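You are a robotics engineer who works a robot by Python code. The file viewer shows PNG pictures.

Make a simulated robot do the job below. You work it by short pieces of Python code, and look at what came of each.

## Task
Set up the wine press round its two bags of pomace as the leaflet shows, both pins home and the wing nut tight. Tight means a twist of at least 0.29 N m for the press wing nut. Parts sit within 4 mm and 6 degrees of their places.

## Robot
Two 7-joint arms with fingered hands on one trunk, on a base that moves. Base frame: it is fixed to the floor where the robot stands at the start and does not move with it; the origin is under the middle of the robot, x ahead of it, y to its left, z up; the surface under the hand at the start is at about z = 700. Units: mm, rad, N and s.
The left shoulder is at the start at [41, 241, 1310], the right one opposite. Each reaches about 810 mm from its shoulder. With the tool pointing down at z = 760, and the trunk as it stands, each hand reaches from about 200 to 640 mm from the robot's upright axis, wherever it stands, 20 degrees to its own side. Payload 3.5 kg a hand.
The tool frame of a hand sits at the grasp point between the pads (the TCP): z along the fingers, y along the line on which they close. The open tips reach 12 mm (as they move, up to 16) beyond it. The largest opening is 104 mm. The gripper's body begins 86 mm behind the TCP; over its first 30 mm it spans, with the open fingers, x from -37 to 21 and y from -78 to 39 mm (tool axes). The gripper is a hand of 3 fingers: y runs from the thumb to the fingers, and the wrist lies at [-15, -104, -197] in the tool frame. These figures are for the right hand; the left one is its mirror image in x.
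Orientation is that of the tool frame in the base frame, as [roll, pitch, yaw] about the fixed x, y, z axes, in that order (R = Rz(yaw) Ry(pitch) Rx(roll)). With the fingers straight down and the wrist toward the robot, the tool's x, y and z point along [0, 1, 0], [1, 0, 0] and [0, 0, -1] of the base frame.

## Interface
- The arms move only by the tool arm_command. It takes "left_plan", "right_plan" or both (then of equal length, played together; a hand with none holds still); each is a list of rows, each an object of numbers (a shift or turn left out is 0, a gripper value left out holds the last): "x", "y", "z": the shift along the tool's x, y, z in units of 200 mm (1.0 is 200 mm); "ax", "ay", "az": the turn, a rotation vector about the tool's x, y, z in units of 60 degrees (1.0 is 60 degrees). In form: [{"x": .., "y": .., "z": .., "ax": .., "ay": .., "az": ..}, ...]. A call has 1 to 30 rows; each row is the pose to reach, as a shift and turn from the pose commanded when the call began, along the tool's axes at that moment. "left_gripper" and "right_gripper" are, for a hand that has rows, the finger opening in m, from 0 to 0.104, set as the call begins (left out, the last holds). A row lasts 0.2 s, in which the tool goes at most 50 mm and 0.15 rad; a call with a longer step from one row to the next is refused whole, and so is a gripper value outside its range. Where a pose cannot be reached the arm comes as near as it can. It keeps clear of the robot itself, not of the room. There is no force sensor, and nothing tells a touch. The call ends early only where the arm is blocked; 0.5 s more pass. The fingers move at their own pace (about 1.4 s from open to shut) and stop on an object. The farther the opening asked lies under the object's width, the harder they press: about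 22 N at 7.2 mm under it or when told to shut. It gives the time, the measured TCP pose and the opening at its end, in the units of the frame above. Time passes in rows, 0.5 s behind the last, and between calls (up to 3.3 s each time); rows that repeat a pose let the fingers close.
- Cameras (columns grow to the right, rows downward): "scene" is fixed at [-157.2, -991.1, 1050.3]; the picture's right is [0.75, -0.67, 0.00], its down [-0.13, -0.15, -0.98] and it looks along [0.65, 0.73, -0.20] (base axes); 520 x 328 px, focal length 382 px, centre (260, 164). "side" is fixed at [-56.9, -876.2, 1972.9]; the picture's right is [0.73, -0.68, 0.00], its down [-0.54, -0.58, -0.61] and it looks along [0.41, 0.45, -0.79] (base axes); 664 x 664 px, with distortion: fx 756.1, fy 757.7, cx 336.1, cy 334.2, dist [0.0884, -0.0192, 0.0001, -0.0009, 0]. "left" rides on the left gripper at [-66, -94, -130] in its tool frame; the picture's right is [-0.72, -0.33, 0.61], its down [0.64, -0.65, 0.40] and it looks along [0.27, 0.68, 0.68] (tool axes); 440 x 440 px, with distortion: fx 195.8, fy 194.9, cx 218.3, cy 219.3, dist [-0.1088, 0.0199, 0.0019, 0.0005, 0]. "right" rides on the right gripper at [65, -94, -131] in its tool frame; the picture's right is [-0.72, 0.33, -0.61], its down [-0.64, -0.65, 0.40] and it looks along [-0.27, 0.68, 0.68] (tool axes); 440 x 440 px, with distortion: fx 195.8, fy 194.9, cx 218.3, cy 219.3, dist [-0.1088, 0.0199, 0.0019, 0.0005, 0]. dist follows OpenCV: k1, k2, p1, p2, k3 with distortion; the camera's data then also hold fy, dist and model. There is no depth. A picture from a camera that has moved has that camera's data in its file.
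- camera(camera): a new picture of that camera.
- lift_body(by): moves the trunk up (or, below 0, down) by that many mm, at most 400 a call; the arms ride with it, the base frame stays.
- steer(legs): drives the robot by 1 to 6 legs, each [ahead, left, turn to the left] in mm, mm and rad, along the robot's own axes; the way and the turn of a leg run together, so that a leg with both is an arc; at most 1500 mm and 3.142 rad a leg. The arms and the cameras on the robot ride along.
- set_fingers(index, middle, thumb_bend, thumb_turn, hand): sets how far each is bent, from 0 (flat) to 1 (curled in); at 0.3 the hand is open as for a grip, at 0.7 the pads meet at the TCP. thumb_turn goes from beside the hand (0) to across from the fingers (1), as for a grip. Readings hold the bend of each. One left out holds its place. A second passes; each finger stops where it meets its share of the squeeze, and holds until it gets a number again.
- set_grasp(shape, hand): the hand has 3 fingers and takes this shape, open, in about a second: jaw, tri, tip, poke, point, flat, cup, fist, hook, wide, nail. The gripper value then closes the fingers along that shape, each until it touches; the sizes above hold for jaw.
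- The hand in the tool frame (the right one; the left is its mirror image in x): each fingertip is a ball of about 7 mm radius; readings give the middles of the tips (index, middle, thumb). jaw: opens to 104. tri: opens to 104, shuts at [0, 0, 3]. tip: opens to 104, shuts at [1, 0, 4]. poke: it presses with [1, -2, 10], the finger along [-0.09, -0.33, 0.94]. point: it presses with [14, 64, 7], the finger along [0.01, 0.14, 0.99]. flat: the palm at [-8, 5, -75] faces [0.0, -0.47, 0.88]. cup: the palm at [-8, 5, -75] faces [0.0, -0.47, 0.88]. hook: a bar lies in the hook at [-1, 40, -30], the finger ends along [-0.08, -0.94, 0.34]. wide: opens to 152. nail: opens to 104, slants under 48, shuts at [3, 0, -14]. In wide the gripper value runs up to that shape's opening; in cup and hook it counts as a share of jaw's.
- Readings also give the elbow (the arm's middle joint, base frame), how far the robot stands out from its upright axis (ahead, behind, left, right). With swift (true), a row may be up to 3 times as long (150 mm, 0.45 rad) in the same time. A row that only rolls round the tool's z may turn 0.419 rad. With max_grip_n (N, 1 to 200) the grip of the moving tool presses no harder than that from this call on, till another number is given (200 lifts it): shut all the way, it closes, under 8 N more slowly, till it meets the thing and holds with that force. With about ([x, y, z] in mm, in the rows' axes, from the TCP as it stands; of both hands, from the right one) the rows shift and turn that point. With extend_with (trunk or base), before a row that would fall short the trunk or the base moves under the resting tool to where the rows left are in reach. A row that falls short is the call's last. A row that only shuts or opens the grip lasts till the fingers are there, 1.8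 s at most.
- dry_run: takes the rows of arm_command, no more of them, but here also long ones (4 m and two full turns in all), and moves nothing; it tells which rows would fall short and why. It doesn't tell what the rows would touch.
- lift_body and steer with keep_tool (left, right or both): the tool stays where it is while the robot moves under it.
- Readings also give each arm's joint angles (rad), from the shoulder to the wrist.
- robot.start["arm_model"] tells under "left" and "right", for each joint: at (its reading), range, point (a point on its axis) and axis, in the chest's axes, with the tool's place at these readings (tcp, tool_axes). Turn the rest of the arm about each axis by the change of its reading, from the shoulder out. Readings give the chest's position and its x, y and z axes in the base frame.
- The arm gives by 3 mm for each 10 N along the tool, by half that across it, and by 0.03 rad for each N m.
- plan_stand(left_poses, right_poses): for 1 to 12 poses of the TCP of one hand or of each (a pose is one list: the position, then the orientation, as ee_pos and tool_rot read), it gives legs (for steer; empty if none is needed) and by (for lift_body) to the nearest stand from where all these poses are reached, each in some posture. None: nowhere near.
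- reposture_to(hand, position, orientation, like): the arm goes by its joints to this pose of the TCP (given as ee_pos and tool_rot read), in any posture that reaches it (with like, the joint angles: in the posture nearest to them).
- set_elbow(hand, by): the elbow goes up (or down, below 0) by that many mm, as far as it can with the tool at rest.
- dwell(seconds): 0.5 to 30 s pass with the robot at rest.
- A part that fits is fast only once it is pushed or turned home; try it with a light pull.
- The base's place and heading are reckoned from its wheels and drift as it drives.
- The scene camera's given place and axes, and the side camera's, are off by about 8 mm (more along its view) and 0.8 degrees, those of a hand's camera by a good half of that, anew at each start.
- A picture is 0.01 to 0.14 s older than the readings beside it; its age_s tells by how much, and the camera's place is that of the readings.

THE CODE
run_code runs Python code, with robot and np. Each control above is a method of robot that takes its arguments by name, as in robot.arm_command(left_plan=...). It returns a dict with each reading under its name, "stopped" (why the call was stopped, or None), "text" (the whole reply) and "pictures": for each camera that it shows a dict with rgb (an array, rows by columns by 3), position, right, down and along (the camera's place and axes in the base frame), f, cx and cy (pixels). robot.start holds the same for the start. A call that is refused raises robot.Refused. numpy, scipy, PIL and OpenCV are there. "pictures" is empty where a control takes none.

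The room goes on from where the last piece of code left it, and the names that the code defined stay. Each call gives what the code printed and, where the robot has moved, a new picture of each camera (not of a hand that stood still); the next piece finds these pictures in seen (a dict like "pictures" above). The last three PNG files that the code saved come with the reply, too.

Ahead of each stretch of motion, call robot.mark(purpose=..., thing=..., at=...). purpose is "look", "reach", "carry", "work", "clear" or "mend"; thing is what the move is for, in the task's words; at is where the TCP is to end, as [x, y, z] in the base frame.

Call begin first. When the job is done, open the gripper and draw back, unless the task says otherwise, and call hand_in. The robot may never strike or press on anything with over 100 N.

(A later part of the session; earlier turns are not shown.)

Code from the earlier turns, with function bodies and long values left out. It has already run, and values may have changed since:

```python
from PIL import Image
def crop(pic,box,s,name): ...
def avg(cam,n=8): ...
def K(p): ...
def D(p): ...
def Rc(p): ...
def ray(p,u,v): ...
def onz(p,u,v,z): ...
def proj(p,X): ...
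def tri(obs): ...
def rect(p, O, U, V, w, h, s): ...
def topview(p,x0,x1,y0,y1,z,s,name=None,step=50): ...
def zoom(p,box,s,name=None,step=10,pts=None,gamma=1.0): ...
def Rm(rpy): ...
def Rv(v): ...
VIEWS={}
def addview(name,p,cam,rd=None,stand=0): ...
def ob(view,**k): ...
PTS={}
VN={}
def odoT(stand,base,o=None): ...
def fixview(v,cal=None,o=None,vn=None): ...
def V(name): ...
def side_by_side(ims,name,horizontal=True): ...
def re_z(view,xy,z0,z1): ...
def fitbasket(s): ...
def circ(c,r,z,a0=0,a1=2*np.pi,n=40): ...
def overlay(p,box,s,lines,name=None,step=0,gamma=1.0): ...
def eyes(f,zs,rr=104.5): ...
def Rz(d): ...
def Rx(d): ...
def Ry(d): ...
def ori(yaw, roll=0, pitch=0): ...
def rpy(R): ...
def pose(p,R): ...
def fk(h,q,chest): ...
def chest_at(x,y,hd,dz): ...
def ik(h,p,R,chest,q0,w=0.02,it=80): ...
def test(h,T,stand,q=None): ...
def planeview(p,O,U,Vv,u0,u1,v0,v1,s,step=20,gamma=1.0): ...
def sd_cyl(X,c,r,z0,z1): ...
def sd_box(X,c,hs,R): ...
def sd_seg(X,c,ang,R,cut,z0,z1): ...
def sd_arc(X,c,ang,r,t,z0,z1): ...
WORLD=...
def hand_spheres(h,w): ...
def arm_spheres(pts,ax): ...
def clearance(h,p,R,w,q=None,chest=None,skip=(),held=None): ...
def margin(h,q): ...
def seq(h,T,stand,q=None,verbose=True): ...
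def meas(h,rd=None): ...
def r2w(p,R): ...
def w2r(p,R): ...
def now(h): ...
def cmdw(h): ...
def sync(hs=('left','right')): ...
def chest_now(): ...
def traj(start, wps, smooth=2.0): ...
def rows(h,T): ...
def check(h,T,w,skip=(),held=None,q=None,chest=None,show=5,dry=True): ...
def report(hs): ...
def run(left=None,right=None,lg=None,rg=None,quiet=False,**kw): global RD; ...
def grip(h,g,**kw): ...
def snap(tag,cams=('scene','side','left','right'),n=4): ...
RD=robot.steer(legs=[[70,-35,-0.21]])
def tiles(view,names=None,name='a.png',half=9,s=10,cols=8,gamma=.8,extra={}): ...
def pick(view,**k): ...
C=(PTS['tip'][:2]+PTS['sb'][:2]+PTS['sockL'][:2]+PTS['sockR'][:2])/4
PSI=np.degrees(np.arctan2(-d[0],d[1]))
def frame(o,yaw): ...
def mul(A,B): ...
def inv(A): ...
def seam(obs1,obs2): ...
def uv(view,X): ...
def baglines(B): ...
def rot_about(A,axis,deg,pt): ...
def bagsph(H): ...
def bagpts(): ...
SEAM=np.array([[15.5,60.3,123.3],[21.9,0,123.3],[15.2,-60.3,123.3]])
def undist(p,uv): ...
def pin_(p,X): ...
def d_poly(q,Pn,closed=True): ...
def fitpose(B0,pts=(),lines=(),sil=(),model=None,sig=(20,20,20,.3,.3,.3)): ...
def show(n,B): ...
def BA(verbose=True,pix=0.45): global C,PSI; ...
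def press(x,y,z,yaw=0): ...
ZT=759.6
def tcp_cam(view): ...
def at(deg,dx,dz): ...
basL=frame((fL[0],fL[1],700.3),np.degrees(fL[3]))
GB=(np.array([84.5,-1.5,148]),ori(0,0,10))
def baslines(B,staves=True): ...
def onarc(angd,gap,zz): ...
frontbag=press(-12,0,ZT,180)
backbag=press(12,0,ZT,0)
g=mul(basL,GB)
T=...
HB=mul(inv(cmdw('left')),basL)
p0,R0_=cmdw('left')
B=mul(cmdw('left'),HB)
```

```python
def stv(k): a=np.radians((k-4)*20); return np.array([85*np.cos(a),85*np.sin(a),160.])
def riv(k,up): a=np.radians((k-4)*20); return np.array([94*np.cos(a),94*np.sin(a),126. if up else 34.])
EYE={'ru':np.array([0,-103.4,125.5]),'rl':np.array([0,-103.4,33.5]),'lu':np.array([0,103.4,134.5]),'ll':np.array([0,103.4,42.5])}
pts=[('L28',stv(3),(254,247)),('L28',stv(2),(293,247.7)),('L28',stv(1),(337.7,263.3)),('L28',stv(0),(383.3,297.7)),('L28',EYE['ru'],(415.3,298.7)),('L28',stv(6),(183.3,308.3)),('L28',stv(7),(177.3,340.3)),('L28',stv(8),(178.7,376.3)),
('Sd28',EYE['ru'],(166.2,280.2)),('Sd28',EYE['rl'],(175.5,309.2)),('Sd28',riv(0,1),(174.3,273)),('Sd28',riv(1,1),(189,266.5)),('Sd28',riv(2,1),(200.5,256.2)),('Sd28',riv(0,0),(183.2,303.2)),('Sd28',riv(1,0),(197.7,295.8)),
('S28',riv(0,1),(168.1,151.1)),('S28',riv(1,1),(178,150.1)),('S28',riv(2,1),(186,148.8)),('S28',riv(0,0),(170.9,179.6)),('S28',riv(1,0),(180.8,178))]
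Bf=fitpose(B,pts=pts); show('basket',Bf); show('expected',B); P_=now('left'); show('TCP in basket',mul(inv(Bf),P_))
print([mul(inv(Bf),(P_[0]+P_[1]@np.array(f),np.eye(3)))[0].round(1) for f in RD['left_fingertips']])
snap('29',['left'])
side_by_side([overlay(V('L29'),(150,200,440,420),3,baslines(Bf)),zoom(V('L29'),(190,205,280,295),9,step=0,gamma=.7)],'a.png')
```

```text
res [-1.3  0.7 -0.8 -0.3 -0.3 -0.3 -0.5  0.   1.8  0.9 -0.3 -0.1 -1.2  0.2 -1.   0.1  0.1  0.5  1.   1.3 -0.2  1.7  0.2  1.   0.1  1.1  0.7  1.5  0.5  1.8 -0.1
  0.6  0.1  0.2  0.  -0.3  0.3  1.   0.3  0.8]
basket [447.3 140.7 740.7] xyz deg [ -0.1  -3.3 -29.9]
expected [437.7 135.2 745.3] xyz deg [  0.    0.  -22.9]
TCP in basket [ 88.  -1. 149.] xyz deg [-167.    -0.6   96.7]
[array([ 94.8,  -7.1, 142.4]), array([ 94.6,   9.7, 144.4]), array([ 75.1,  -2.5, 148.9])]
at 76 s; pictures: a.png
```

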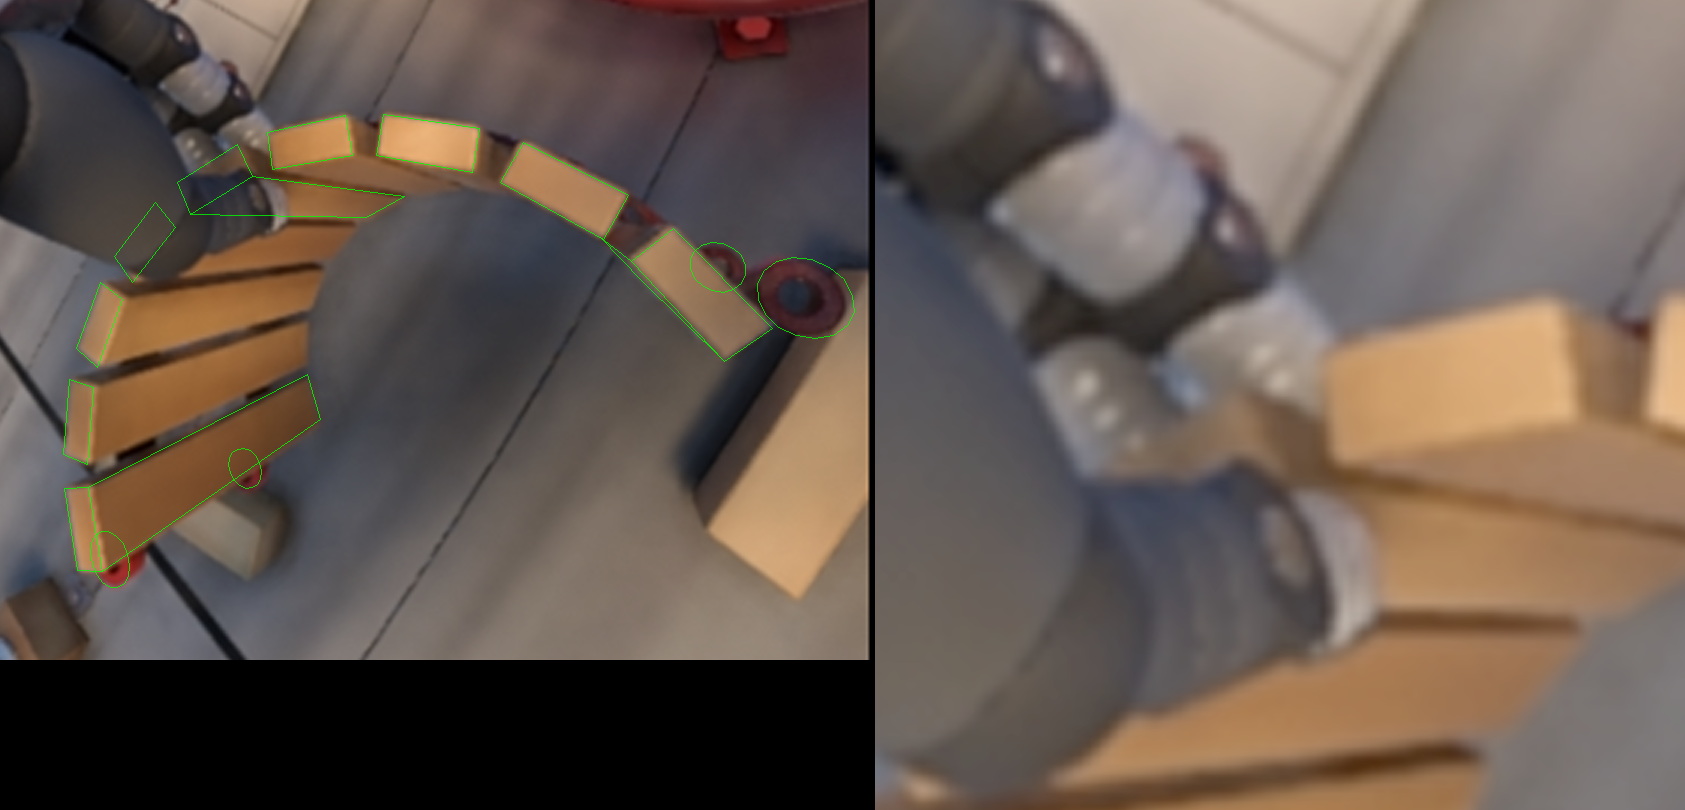

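```python
HB=mul(inv(cmdw('left')),Bf)
def bassph(H):
    a=np.radians(np.linspace(-86,86,13)); o=np.stack([86*np.cos(a),86*np.sin(a),0*a],1)
    S_=np.vstack([np.c_[o+[0,0,z],np.full(13,6.)] for z in(6,40,80,120,154)]+[np.array([list(e-[0,0,4])+[8] for e in EYE.values()])])
    return np.c_[S_[:,:3]@H[1].T+H[0],S_[:,3]]
def bp(x,y,z,yaw=0,H=None): return mul(press(x,y,z,yaw),inv(HB if H is None else H))
T=traj(cmdw('left'),[bp(-10,275,880,-22),bp(30,150,902,-6),bp(34,5,902),(*bp(4,0,885),26),(*bp(0,0,ZT+14),26)])
check('left',T,8,held=bassph(HB),show=9)
```

```text
left 17 rows; ik err 0.0 margin 0.29 q [ 1.21 -0.01 -1.51  1.07  0.75 -1.4   1.53] [('held-spindle', 7, 7), ('held-bagB', 12, 16), ('held-bagF', 12, 16), ('held-tray', 15, 16), ('held-rim', 32, 16), ('fingers-bagB', 32, 16), ('fingers-spindle', 51, 16), ('held-table', 52, 0), ('hand-spindle', 54, 16)]
dry: every row is in reach
left fingertips at the last pose, as now bent (base frame): [[579.0, -172.0, 915.0], [578.0, -156.0, 917.0], [560.0, -169.0, 921.0]]
at 76 s; pictures: scene, side
```

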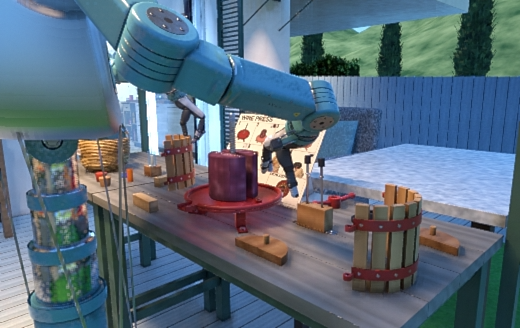

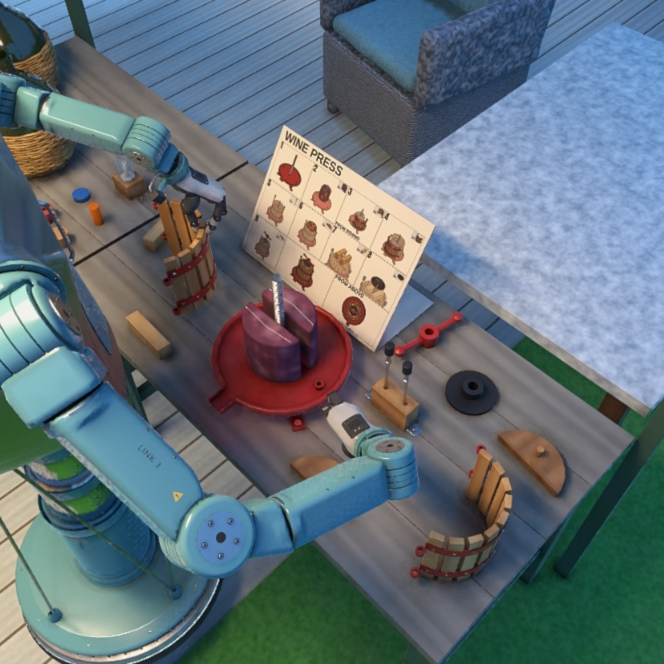

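```python
T=traj(cmdw('left'),[bp(-5,275,880,-18),bp(46,160,908,0),bp(46,20,908),(*bp(8,0,897),26)])
check('left',T,8,held=bassph(HB),show=6,dry=False)
run(left=T); print(RD['left_fingertips'])
snap('30')
B=mul(cmdw('left'),HB)
side_by_side([overlay(V('L30'),(150,200,440,420),3,baslines(B)),zoom(V('L28'),(150,200,440,420),3,step=0)],'a.png')
side_by_side([overlay(V('Sd30'),(225,215,365,365),6,baslines(B)),overlay(V('S30'),(190,70,300,190),7.5,baslines(B))],'b.png')
```

```text
left 13 rows; ik err 0.0 margin 0.27 q [ 1.4   0.04 -1.4   1.23  0.89 -1.63  1.5 ] [('held-bagF', 21, 12), ('held-bagB', 22, 12), ('held-spindle', 31, 7), ('held-table', 52, 0), ('held-blk1', 61, 0), ('held-blk2', 69, 0)]
left at [ 577.3 -166.4 1044.6] off cmd [-2.6  0.7 -0.3] rot deg [ 0.27 -0.05 -0.14] grip 3.2 q [ 1.25 -0.   -1.15  1.25  0.63 -1.77  1.37] elbow [425.1, 97.3, 1208.1]
t 79.1 chest [86.3, -47.5, 1308.4] [60.6, -42.2, -0.212]
[[-3.8, 9.0, 5.2], [9.1, 9.0, 3.8], [0.7, -11.9, 2.7]]
at 79 s; pictures: scene, left, side, a.png, b.png
```

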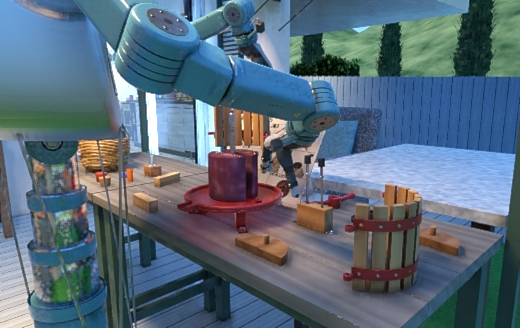

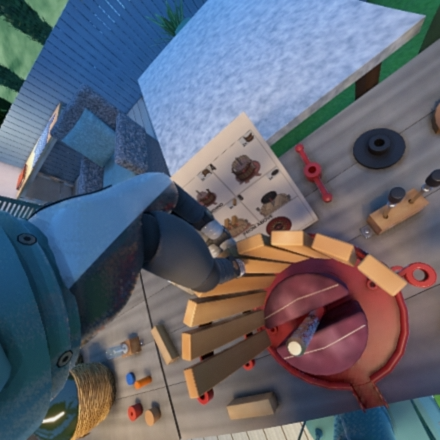

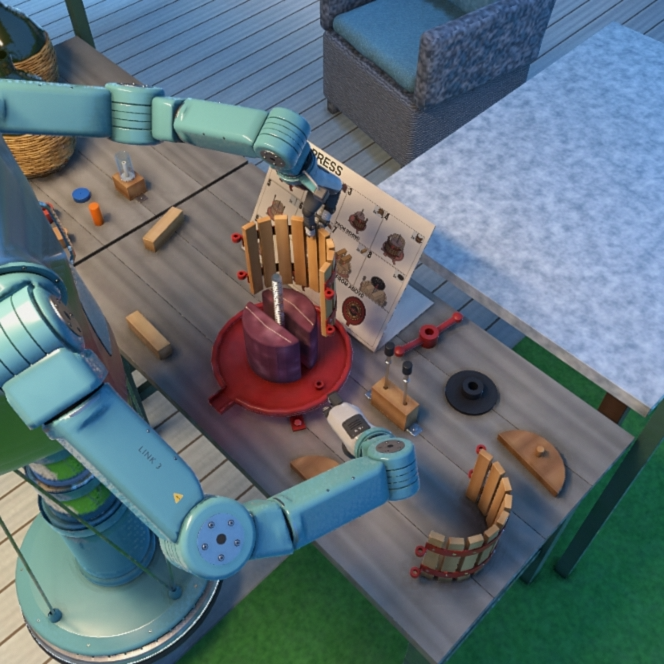

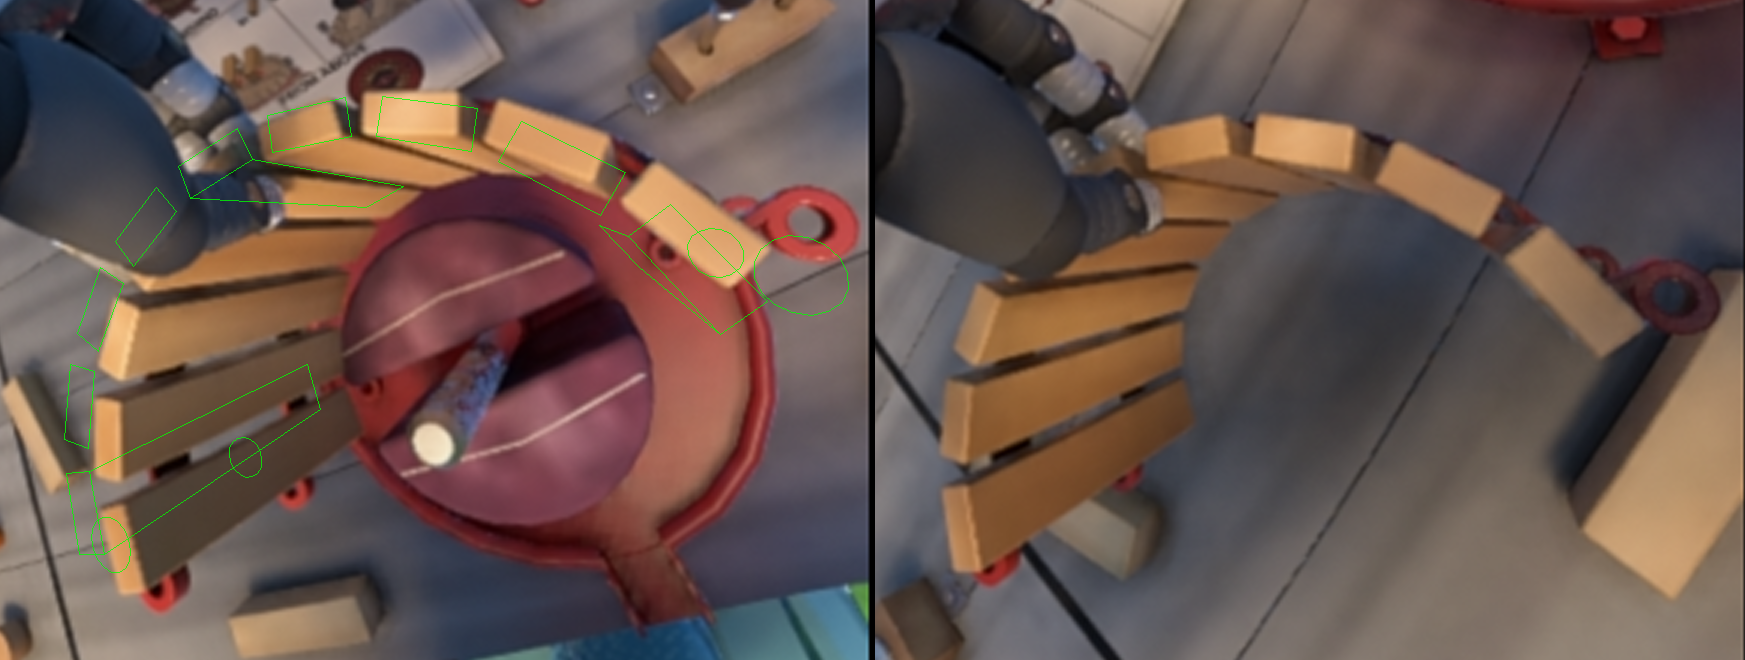

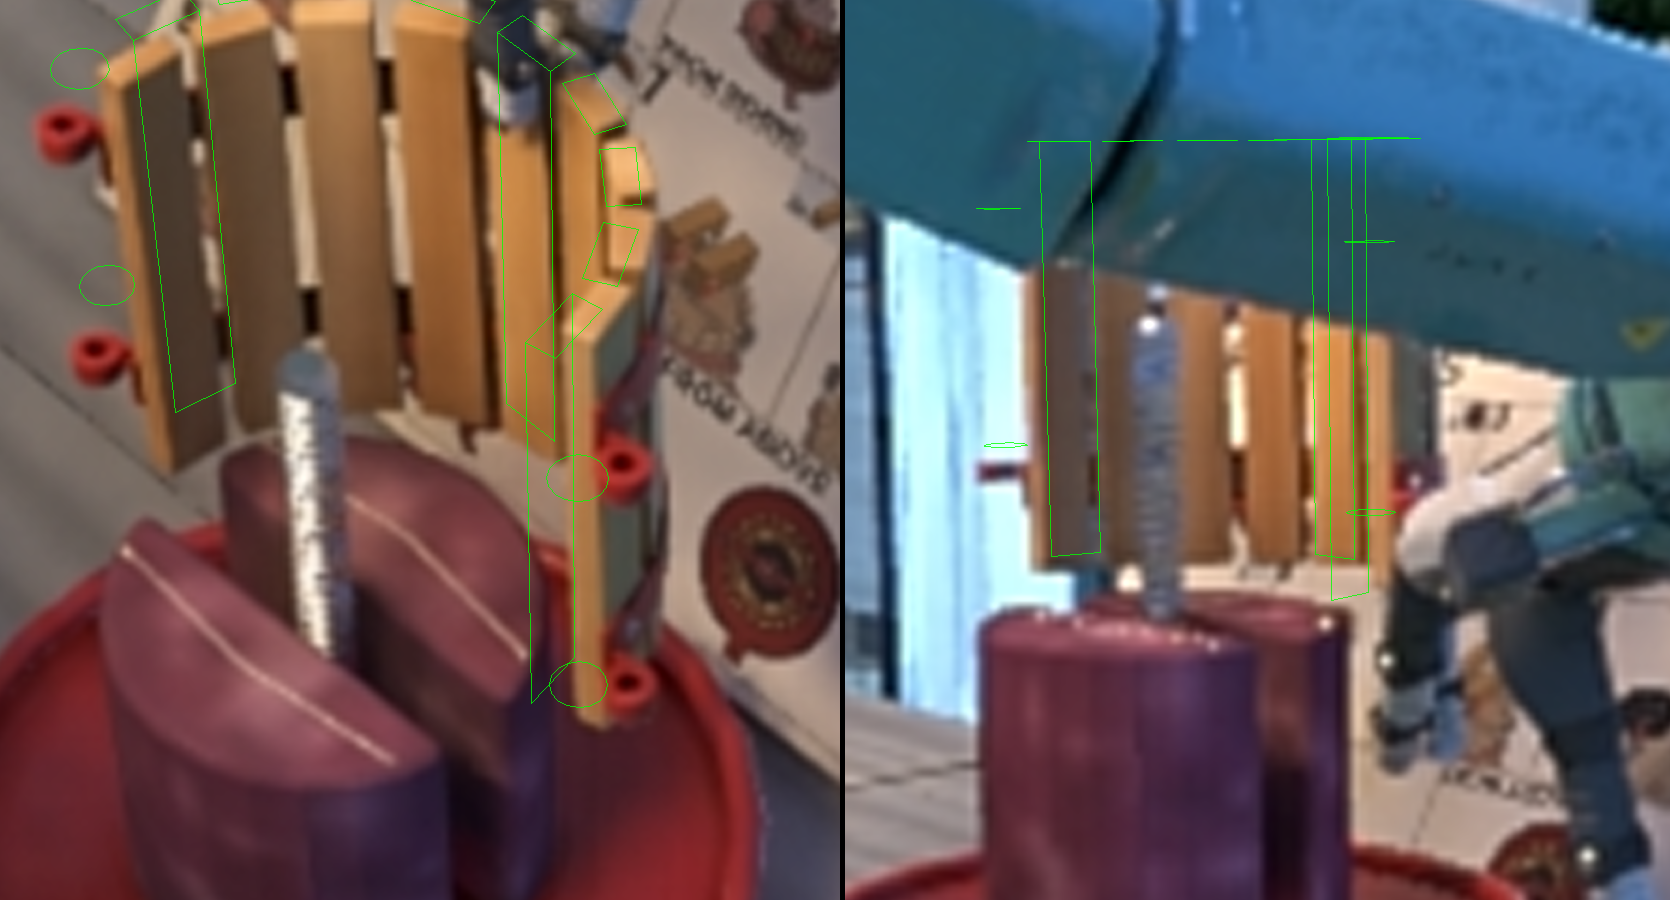

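```python
pts=[('L30',stv(3),(251.7,241.7)),('L30',stv(2),(286.7,238)),('L30',stv(1),(333,247.3)),('L30',stv(0),(381.7,275.3)),('L30',EYE['ru'],(420.3,273.7)),('L30',stv(6),(189,312.7)),('L30',stv(7),(187,346)),('L30',stv(8),(190.7,382.7)),('L30',EYE['ll'],(247,364.3)),('L30',EYE['lu'],(202.3,397.3)),
('Sd30',EYE['lu'],(235.3,235.7)),('Sd30',EYE['ll'],(241.2,273.2)),('Sd30',EYE['ru'],(328.7,292)),('Sd30',EYE['rl'],(329.7,328.7)),('Sd30',stv(8),(248.5,225)),('Sd30',stv(0),(325.2,267.2)),('S30',EYE['ll'],(210,132.1))]
Bf=fitpose(B,pts=pts); show('in press',mul(inv(press(0,0,0)),Bf)); P_=now('left'); show('TCP in basket',mul(inv(Bf),P_))
print([mul(inv(Bf),(P_[0]+P_[1]@np.array(f),np.eye(3)))[0].round(1) for f in RD['left_fingertips']])
snap('31',['left'])
tiles('L31',name='b.png')
side_by_side([overlay(V('L31'),(150,200,440,420),3,baslines(Bf)),topview(V('L31'),400,570,-260,-80,ZT+124,4,step=10)],'a.png')
```

```text
res [-1.3  1.9  1.  -0.4 -0.1 -1.3  0.3 -1.7  0.1  0.9  0.9  0.3 -1.   0.7  0.1  1.   0.4 -1.4 -0.1 -1.9 -0.1 -0.1 -0.9  0.3 -0.5  0.3 -1.1  0.6 -0.4 -0.4 -1.
 -0.2 -0.8 -0.5]
in press [  0.2 -14.9 897.5] xyz deg [-2.6  2.2  6.8]
TCP in basket [ 87.8  -3.1 150.5] xyz deg [-169.    -3.3   90. ]
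[array([ 95.6,  -6.5, 143.5]), array([ 95.9,   6.3, 145.6]), array([ 75.6,  -2.4, 150.1])]
at 79 s; pictures: b.png, a.png
```

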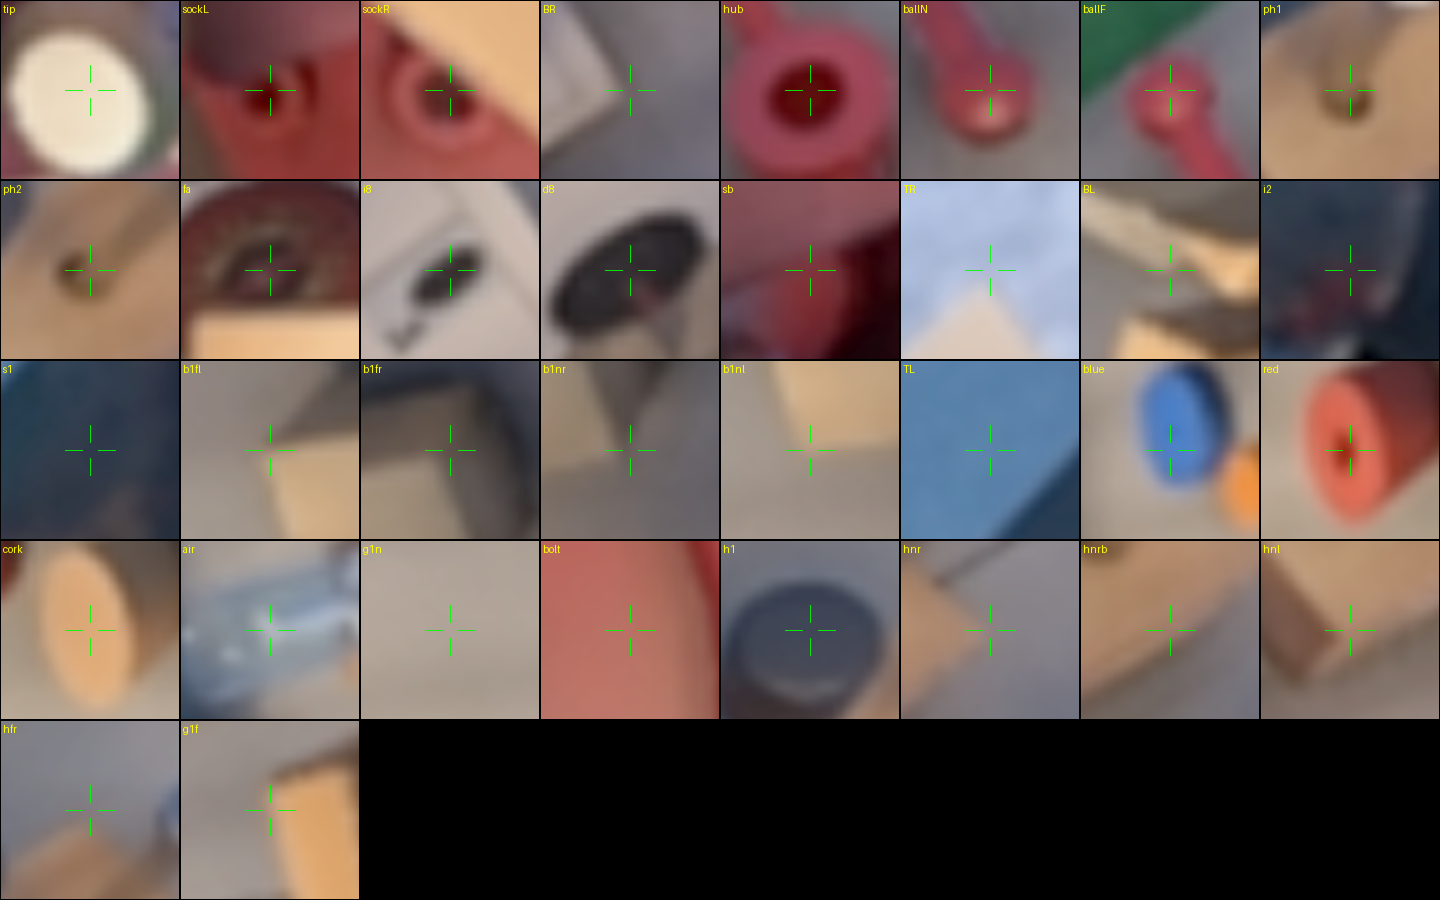

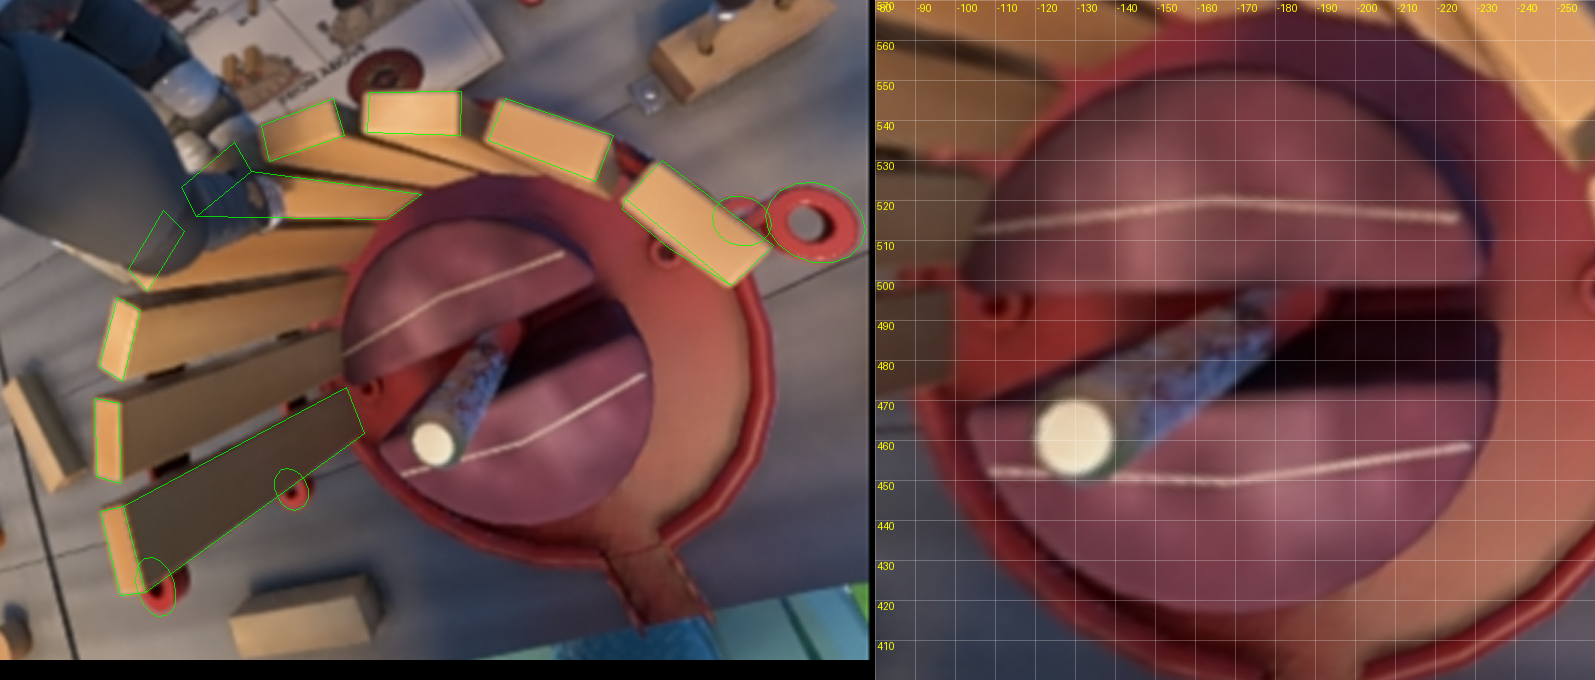

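```python
pick('L31',tip=(79,103),sockL=(264,98),sockR=(446,97),BR=(623,96),hub=(806,97),ballN=(986,95),ballF=(1168,98),ph1=(1346,97),ph2=(83,276),i8=(447,277),d8=(628,275),TR=(984,281),b1fl=(262,453),b1fr=(432,454),b1nr=(624,455),b1nl=(802,452),red=(1344,452),h1=(810,638),hnr=(988,636),hnl=(1345,641),hfr=(87,824))
BA(False); VN['L30']=VN['L31']
print((np.array(VIEWS['L30']['p']['position'])-VIEWS['L31']['p']['position']))
Bf=fitpose(B,pts=pts); show('in press',mul(inv(press(0,0,0)),Bf))
HB=mul(inv(cmdw('left')),Bf)
T=traj(cmdw('left'),[(*bp(4,0,893),14,.06),(*bp(3,0,850),22),(*bp(1,0,ZT+10),22)])
check('left',T,8,held=bassph(HB),show=6,dry=False)
run(left=T); print(RD['left_fingertips'])
```

```text
rms px 0.23 big: [('R0', 'p1L', [1.3, 0.1]), ('L1', 'b1fr', [-0.9, 1.9])]
C [ 484.5 -169.1] 1.71 tip z 992.9 sock z 770.1
[0. 0. 0.]
res [-1.4  2.   0.9 -0.3 -0.2 -1.1  0.2 -1.5  0.1  1.2  0.8  0.3 -1.2  0.7 -0.2  1.   0.3 -1.1 -0.3 -1.7  0.5  0.2 -0.4  0.7  0.2  0.6 -0.5  1.   0.2 -0.1 -0.3
  0.  -0.5 -0.4]
in press [  0.3 -16.1 897.9] xyz deg [-2.6  2.3  6.9]
left 10 rows; ik err 0.0 margin 0.27 q [ 1.21 -0.02 -1.51  1.08  0.7  -1.4   1.42] [('held-bagF', 10, 0), ('held-tray', 11, 9), ('held-bagB', 11, 0), ('held-rim', 29, 9), ('fingers-bagB', 32, 9), ('fingers-spindle', 52, 9)]
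left at [ 576.1 -168.   919.8] off cmd [ 0.5  1.6 -0.6] rot deg [-0.19 -0.33 -0.14] grip 2.6 q [ 1.12 -0.03 -1.37  1.07  0.56 -1.43  1.35] elbow [405.4, 92.2, 1167.6]
t 81.6 chest [84.7, -46.0, 1312.4] [60.6, -42.2, -0.212]
[[-3.7, 8.4, 4.0], [9.0, 10.2, 3.7], [1.5, -11.9, 2.6]]
at 82 s; pictures: scene, left, side
```

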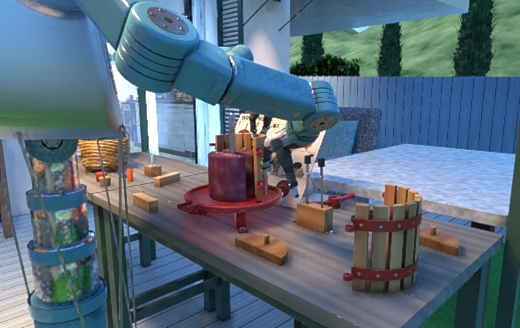

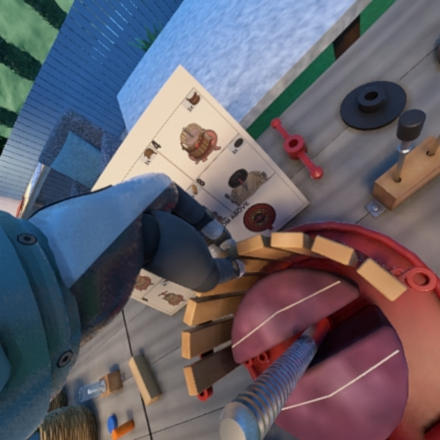

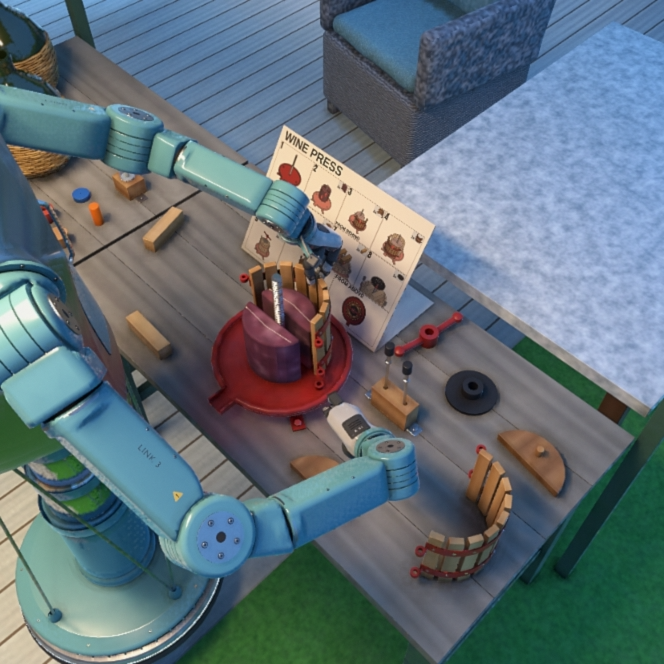

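```python
snap('32')
B=mul(cmdw('left'),HB)
socks=[(circ(PTS[k],4,PTS[k][2],n=13),(255,255,0,220)) for k in('sockL','sockR')]
side_by_side([overlay(V('L32'),(150,200,440,420),3.4,baslines(B)+socks),overlay(V('R32'),(170,110,280,250),5,baslines(B)+socks)],'a.png')
side_by_side([overlay(V('Sd32'),(225,255,355,400),6.5,baslines(B)+socks),overlay(V('S32'),(195,120,285,215),9.5,baslines(B)+socks)],'b.png')
tiles('L32',name='c.png',names=['tip','sockL','sockR','hub','ballN','ballF','ph1','ph2','i8','d8','TR','i2','s1','h1','h2','hnl','fa','BR','k2','b1fl','b1fr'])
```

```text
at 82 s; pictures: a.png, b.png, c.png
```

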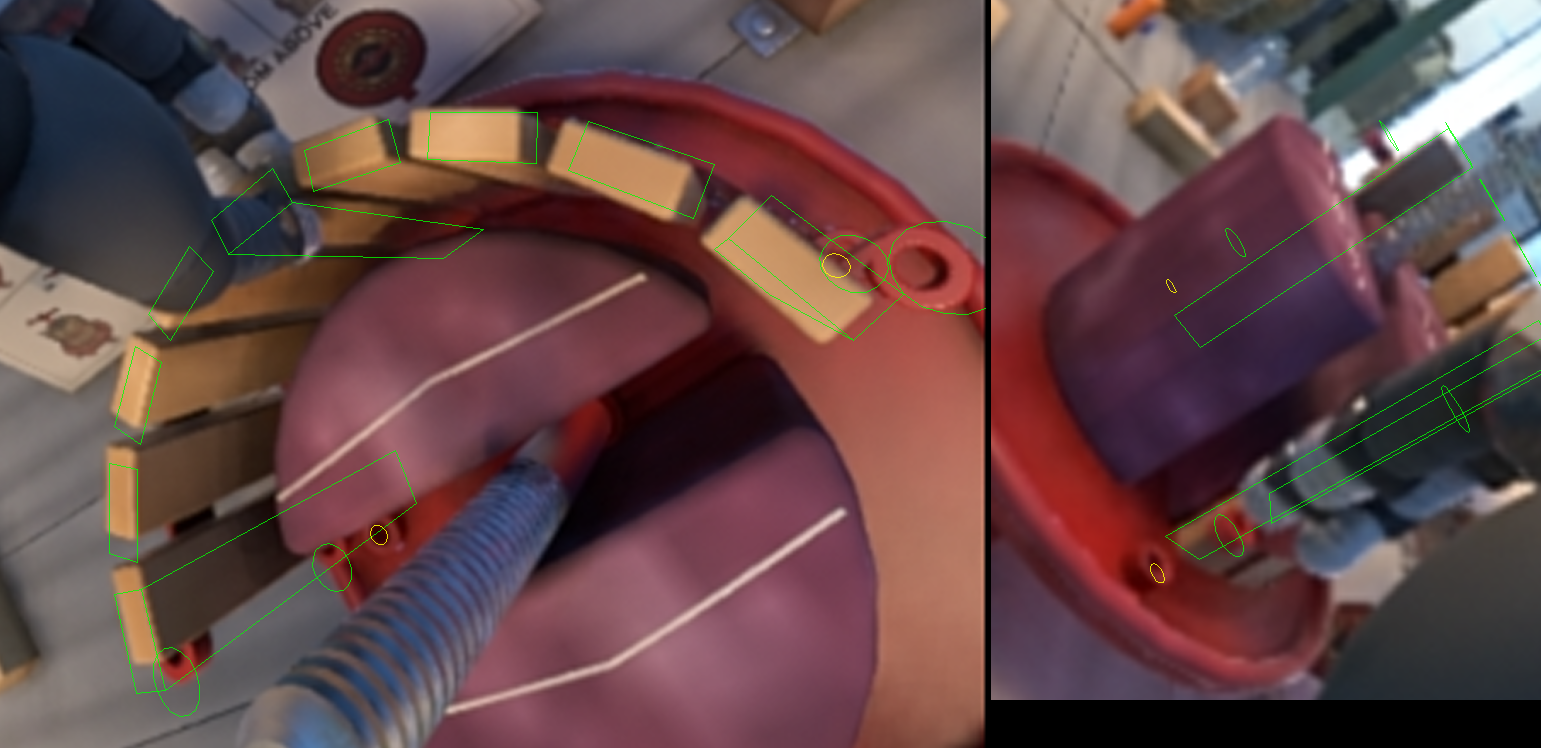

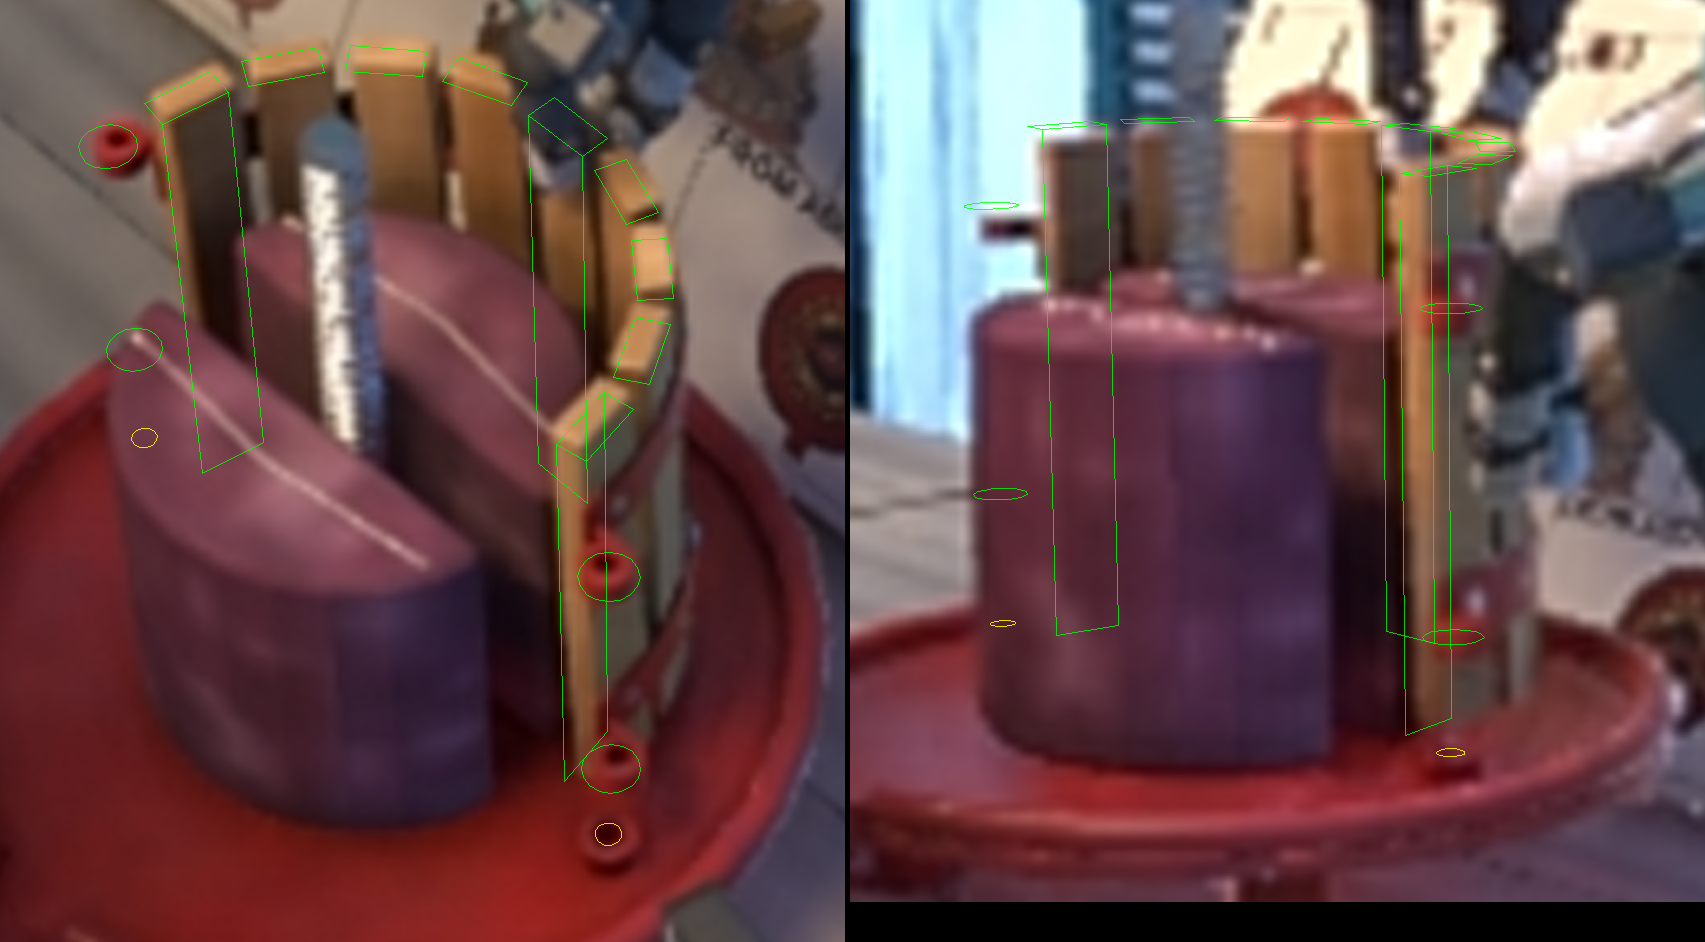

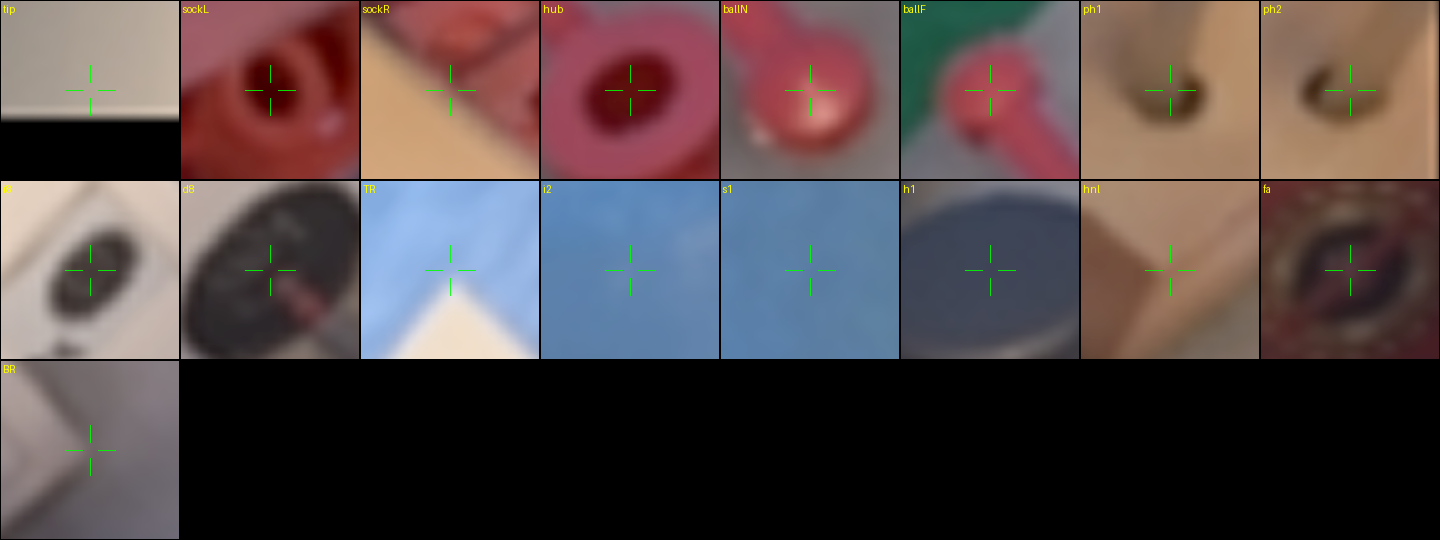

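```python
pick('L32',sockL=(272,88),hub=(630,95),ballN=(811,92),ballF=(990,93),i8=(93,275),TR=(452,280),hnl=(1163,272),fa=(1352,273),BR=(92,450),h1=(1000,275))
BA(False)
pts=[('L32',stv(3),(250.6,244.4)),('L32',stv(2),(286.8,239.7)),('L32',stv(1),(332.9,249.4)),('L32',stv(0),(381.5,279.1)),('L32',EYE['ru'],(423.5,279.4)),('L32',stv(6),(188.2,312.9)),('L32',stv(7),(185.9,344.7)),('L32',stv(8),(190,381.2)),('L32',EYE['lu'],(202.4,394.1)),
('Sd32',EYE['lu'],(242.8,276.2)),('Sd32',EYE['ru'],(318.1,341.6)),('Sd32',EYE['rl'],(319.9,371.2)),('Sd32',stv(8),(254.2,269.5)),('Sd32',stv(7),(268.5,265.2)),('Sd32',stv(6),(284.4,264.2)),('Sd32',stv(0),(315.8,319.2)),('Sd32',stv(1),(323.5,307.5)),('Sd32',stv(2),(325,294.7)),('Sd32',stv(3),(320.8,282.8))]
Bf=fitpose(B,pts=pts); show('in press',mul(inv(press(0,0,0)),Bf))
Pz=inv(press(0,0,0))
for k in EYE: print(k,mul(Pz,mul(Bf,(EYE[k],np.eye(3))))[0].round(1))
for k in('sockL','sockR'): print(k,mul(Pz,(PTS[k],np.eye(3)))[0].round(1))
for a,b in((4,10),(8,9)):
    X,r=tri([(V(pts[a][0]),*pts[a][2]),(V(pts[b][0]),*pts[b][2])]); print(mul(Pz,(X,np.eye(3)))[0].round(1),r,'in basket',mul(inv(Bf),(X,np.eye(3)))[0].round(1))
# tray floor height from the bags' tops and the spindle collar
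print(PTS['sb'],PTS['tfr'],PTS['hnrb'])
```

```text
rms px 0.23 big: [('R0', 'p1L', [1.3, 0.1]), ('L1', 'b1fr', [-0.9, 1.9])]
C [ 484.4 -169. ] 1.68 tip z 993.0 sock z 770.1
res [-0.8  0.7  0.3  0.2 -0.4  0.2  0.5 -0.1 -0.5  0.1  1.5 -0.2 -0.1  1.1  0.1  0.9 -0.6 -0.8  0.5  0.9  0.1 -0.  -0.2  0.8  0.5 -0.3  1.1 -0.8  1.  -0.7  0.3
 -0.6  0.1 -0.4  0.5  0.   1.   0.2]
in press [  4.9  -1.8 768.8] xyz deg [-1.8 -0.3 -1. ]
ru [   2.5 -101.2  897.4]
rl [   2.9 -104.1  805.5]
lu [  6.1 105.8 900. ]
ll [  6.5 102.9 808. ]
sockL [  0.1 103.7 770.1]
sockR [   0.1 -103.6  770. ]
[   2.4 -101.3  897.6] [0.1, 0.1] in basket [  -0.1 -103.5  125.7]
[  5.7 106.1 900.9] [1.2, 1.2] in basket [ -0.4 103.7 135.4]
[ 484.326 -169.024  761.537] [ 879.206 -736.887  701.305] [ 565.547 -430.353  701.369]
at 82 s; pictures: none, as the robot has not moved
```

```python
import inspect
print(Bf, cmdw('left'), now('left'))
print(RD['text'][:1500])
```

```text
(array([ 489.356, -170.624,  768.781]), array([[ 1.   , -0.012, -0.005],
       [ 0.012,  0.999,  0.031],
       [ 0.005, -0.031,  1.   ]])) (array([ 575.602, -169.616,  920.41 ]), array([[-0.032,  0.981, -0.191],
       [ 0.998,  0.042,  0.046],
       [ 0.053, -0.189, -0.981]])) (array([ 576.111, -168.034,  919.8  ]), array([[-0.03 ,  0.982, -0.185],
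       [ 0.998,  0.039,  0.044],
       [ 0.05 , -0.183, -0.982]]))
time: 81.6
left_ee_pos: [577.1, -167.5, 919.8]
left_tool_rot: [-2.957, -0.05, 1.603]
left_grip_width: 2.6
left_shape: jaw
left_bend: [0.68, 0.68, 0.67, 1.0]
left_fingertips: [[-3.7, 8.4, 4.0], [9.0, 10.2, 3.7], [1.5, -11.9, 2.6]]
left_joint angles: [1.115, -0.026, -1.37, 1.068, 0.562, -1.433, 1.347]
left_elbow: [405.4, 92.2, 1167.6]
right_ee_pos: [406.7, -431.0, 862.5]
right_tool_rot: [2.878, 0.177, 2.881]
right_grip_width: 103.9
right_shape: jaw
right_bend: [0.3, 0.3, 0.3, 0.97]
right_fingertips: [[5.9, 58.1, 3.4], [-10.6, 60.2, 3.9], [0.4, -58.9, 2.0]]
right_joint angles: [0.358, 0.798, -0.435, 1.239, 1.831, -1.25, -1.852]
right_elbow: [96.4, -506.8, 1108.5]
left joints allow a turn about the tool's z of: [1.571, -0.524]
trunk travel left (down, up): [-405.0, 349.0]
robot x, y, heading: [60.6, -42.2, -0.212]
stands out: [585.0, 240.0, 295.0, 526.0]
chest position: [84.7, -46.0, 1312.4]
chest axes: [[0.9753, -0.2132, -0.0583], [0.2135, 0.9769, 0.0], [0.057, -0.0124, 0.9983]]
at 82 s; pictures: none, as the robot has not moved
```

```python
print(EYE); print(list(VIEWS)[-8:]); print({k:np.round(v,1).tolist() for k,v in PTS.items()})
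Image.fromarray(V('L32')['rgb']).resize((1100,1100),Image.LANCZOS).save('a.png')
Image.fromarray(V('Sd32')['rgb']).resize((1328,1328),Image.LANCZOS).save('b.png')
Image.fromarray(V('S32')['rgb']).resize((1300,820),Image.LANCZOS).save('c.png')
```

```text
{'ru': array([   0. , -103.4,  125.5]), 'rl': array([   0. , -103.4,   33.5]), 'lu': array([  0. , 103.4, 134.5]), 'll': array([  0. , 103.4,  42.5])}
['Sd30', 'L30', 'R30', 'L31', 'S32', 'Sd32', 'L32', 'R32']
{'tip': [484.3, -169.0, 993.0], 'sockL': [481.5, -65.4, 770.1], 'sockR': [487.6, -272.5, 770.0], 'BR': [653.1, -260.2, 706.2], 'hub': [759.3, -313.2, 733.5], 'ballN': [682.5, -302.5, 725.1], 'ballF': [838.2, -324.1, 725.2], 'ph1': [580.7, -361.2, 760.0], 'ph2': [581.5, -410.9, 759.9], 'fa': [674.8, -175.6, 747.8], 'p1L': [354.4, -338.9, 718.6], 'p1R': [356.5, -488.3, 719.0], 'i8': [738.8, -238.2, 855.1], 'd8': [717.5, -199.1, 821.0], 'sb': [484.3, -169.0, 761.5], 'TR': [803.2, -254.9, 965.2], 'BL': [638.9, 158.6, 706.2], 'i2': [775.2, -35.9, 931.3], 's1': [770.5, 104.1, 931.7], 'eRnu': [369.5, -637.3, 824.3], 'eRnl': [369.7, -637.6, 733.8], 'b1fl': [349.2, 139.4, 734.8], 'b1fr': [349.1, 22.2, 734.5], 'b1nr': [320.1, 22.8, 734.7], 'b1nl': [320.9, 140.0, 734.6], 'TL': [789.1, 164.5, 965.3], 'blue': [460.3, 536.2, 724.8], 'red': [364.3, 534.7, 734.7], 'cork': [347.0, 444.8, 735.5], 'air': [565.3, 490.9, 787.0], 'g1n': [308.8, 279.4, 704.4], 'k1': [383.8, -412.7, 739.9], 'bolt': [425.9, -278.6, 706.5], 'h1': [583.9, -356.6, 887.3], 'h2': [577.0, -406.8, 887.4], 'hnr': [564.3, -430.8, 759.8], 'hnrb': [565.5, -430.4, 701.4], 'hnl': [561.5, -341.9, 759.5], 'hfr': [599.4, -430.3, 759.8], 'k2': [703.8, -639.1, 740.1], 'p2R': [666.6, -710.7, 718.9], 'tfr': [879.2, -736.9, 701.3], 'g1f': [440.5, 282.6, 703.8], 'thR0': [331.8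, -264.7, 1013.7], 'thL0': [334.9, 114.5, 1055.3]}
at 82 s; pictures: a.png, b.png, c.png
```

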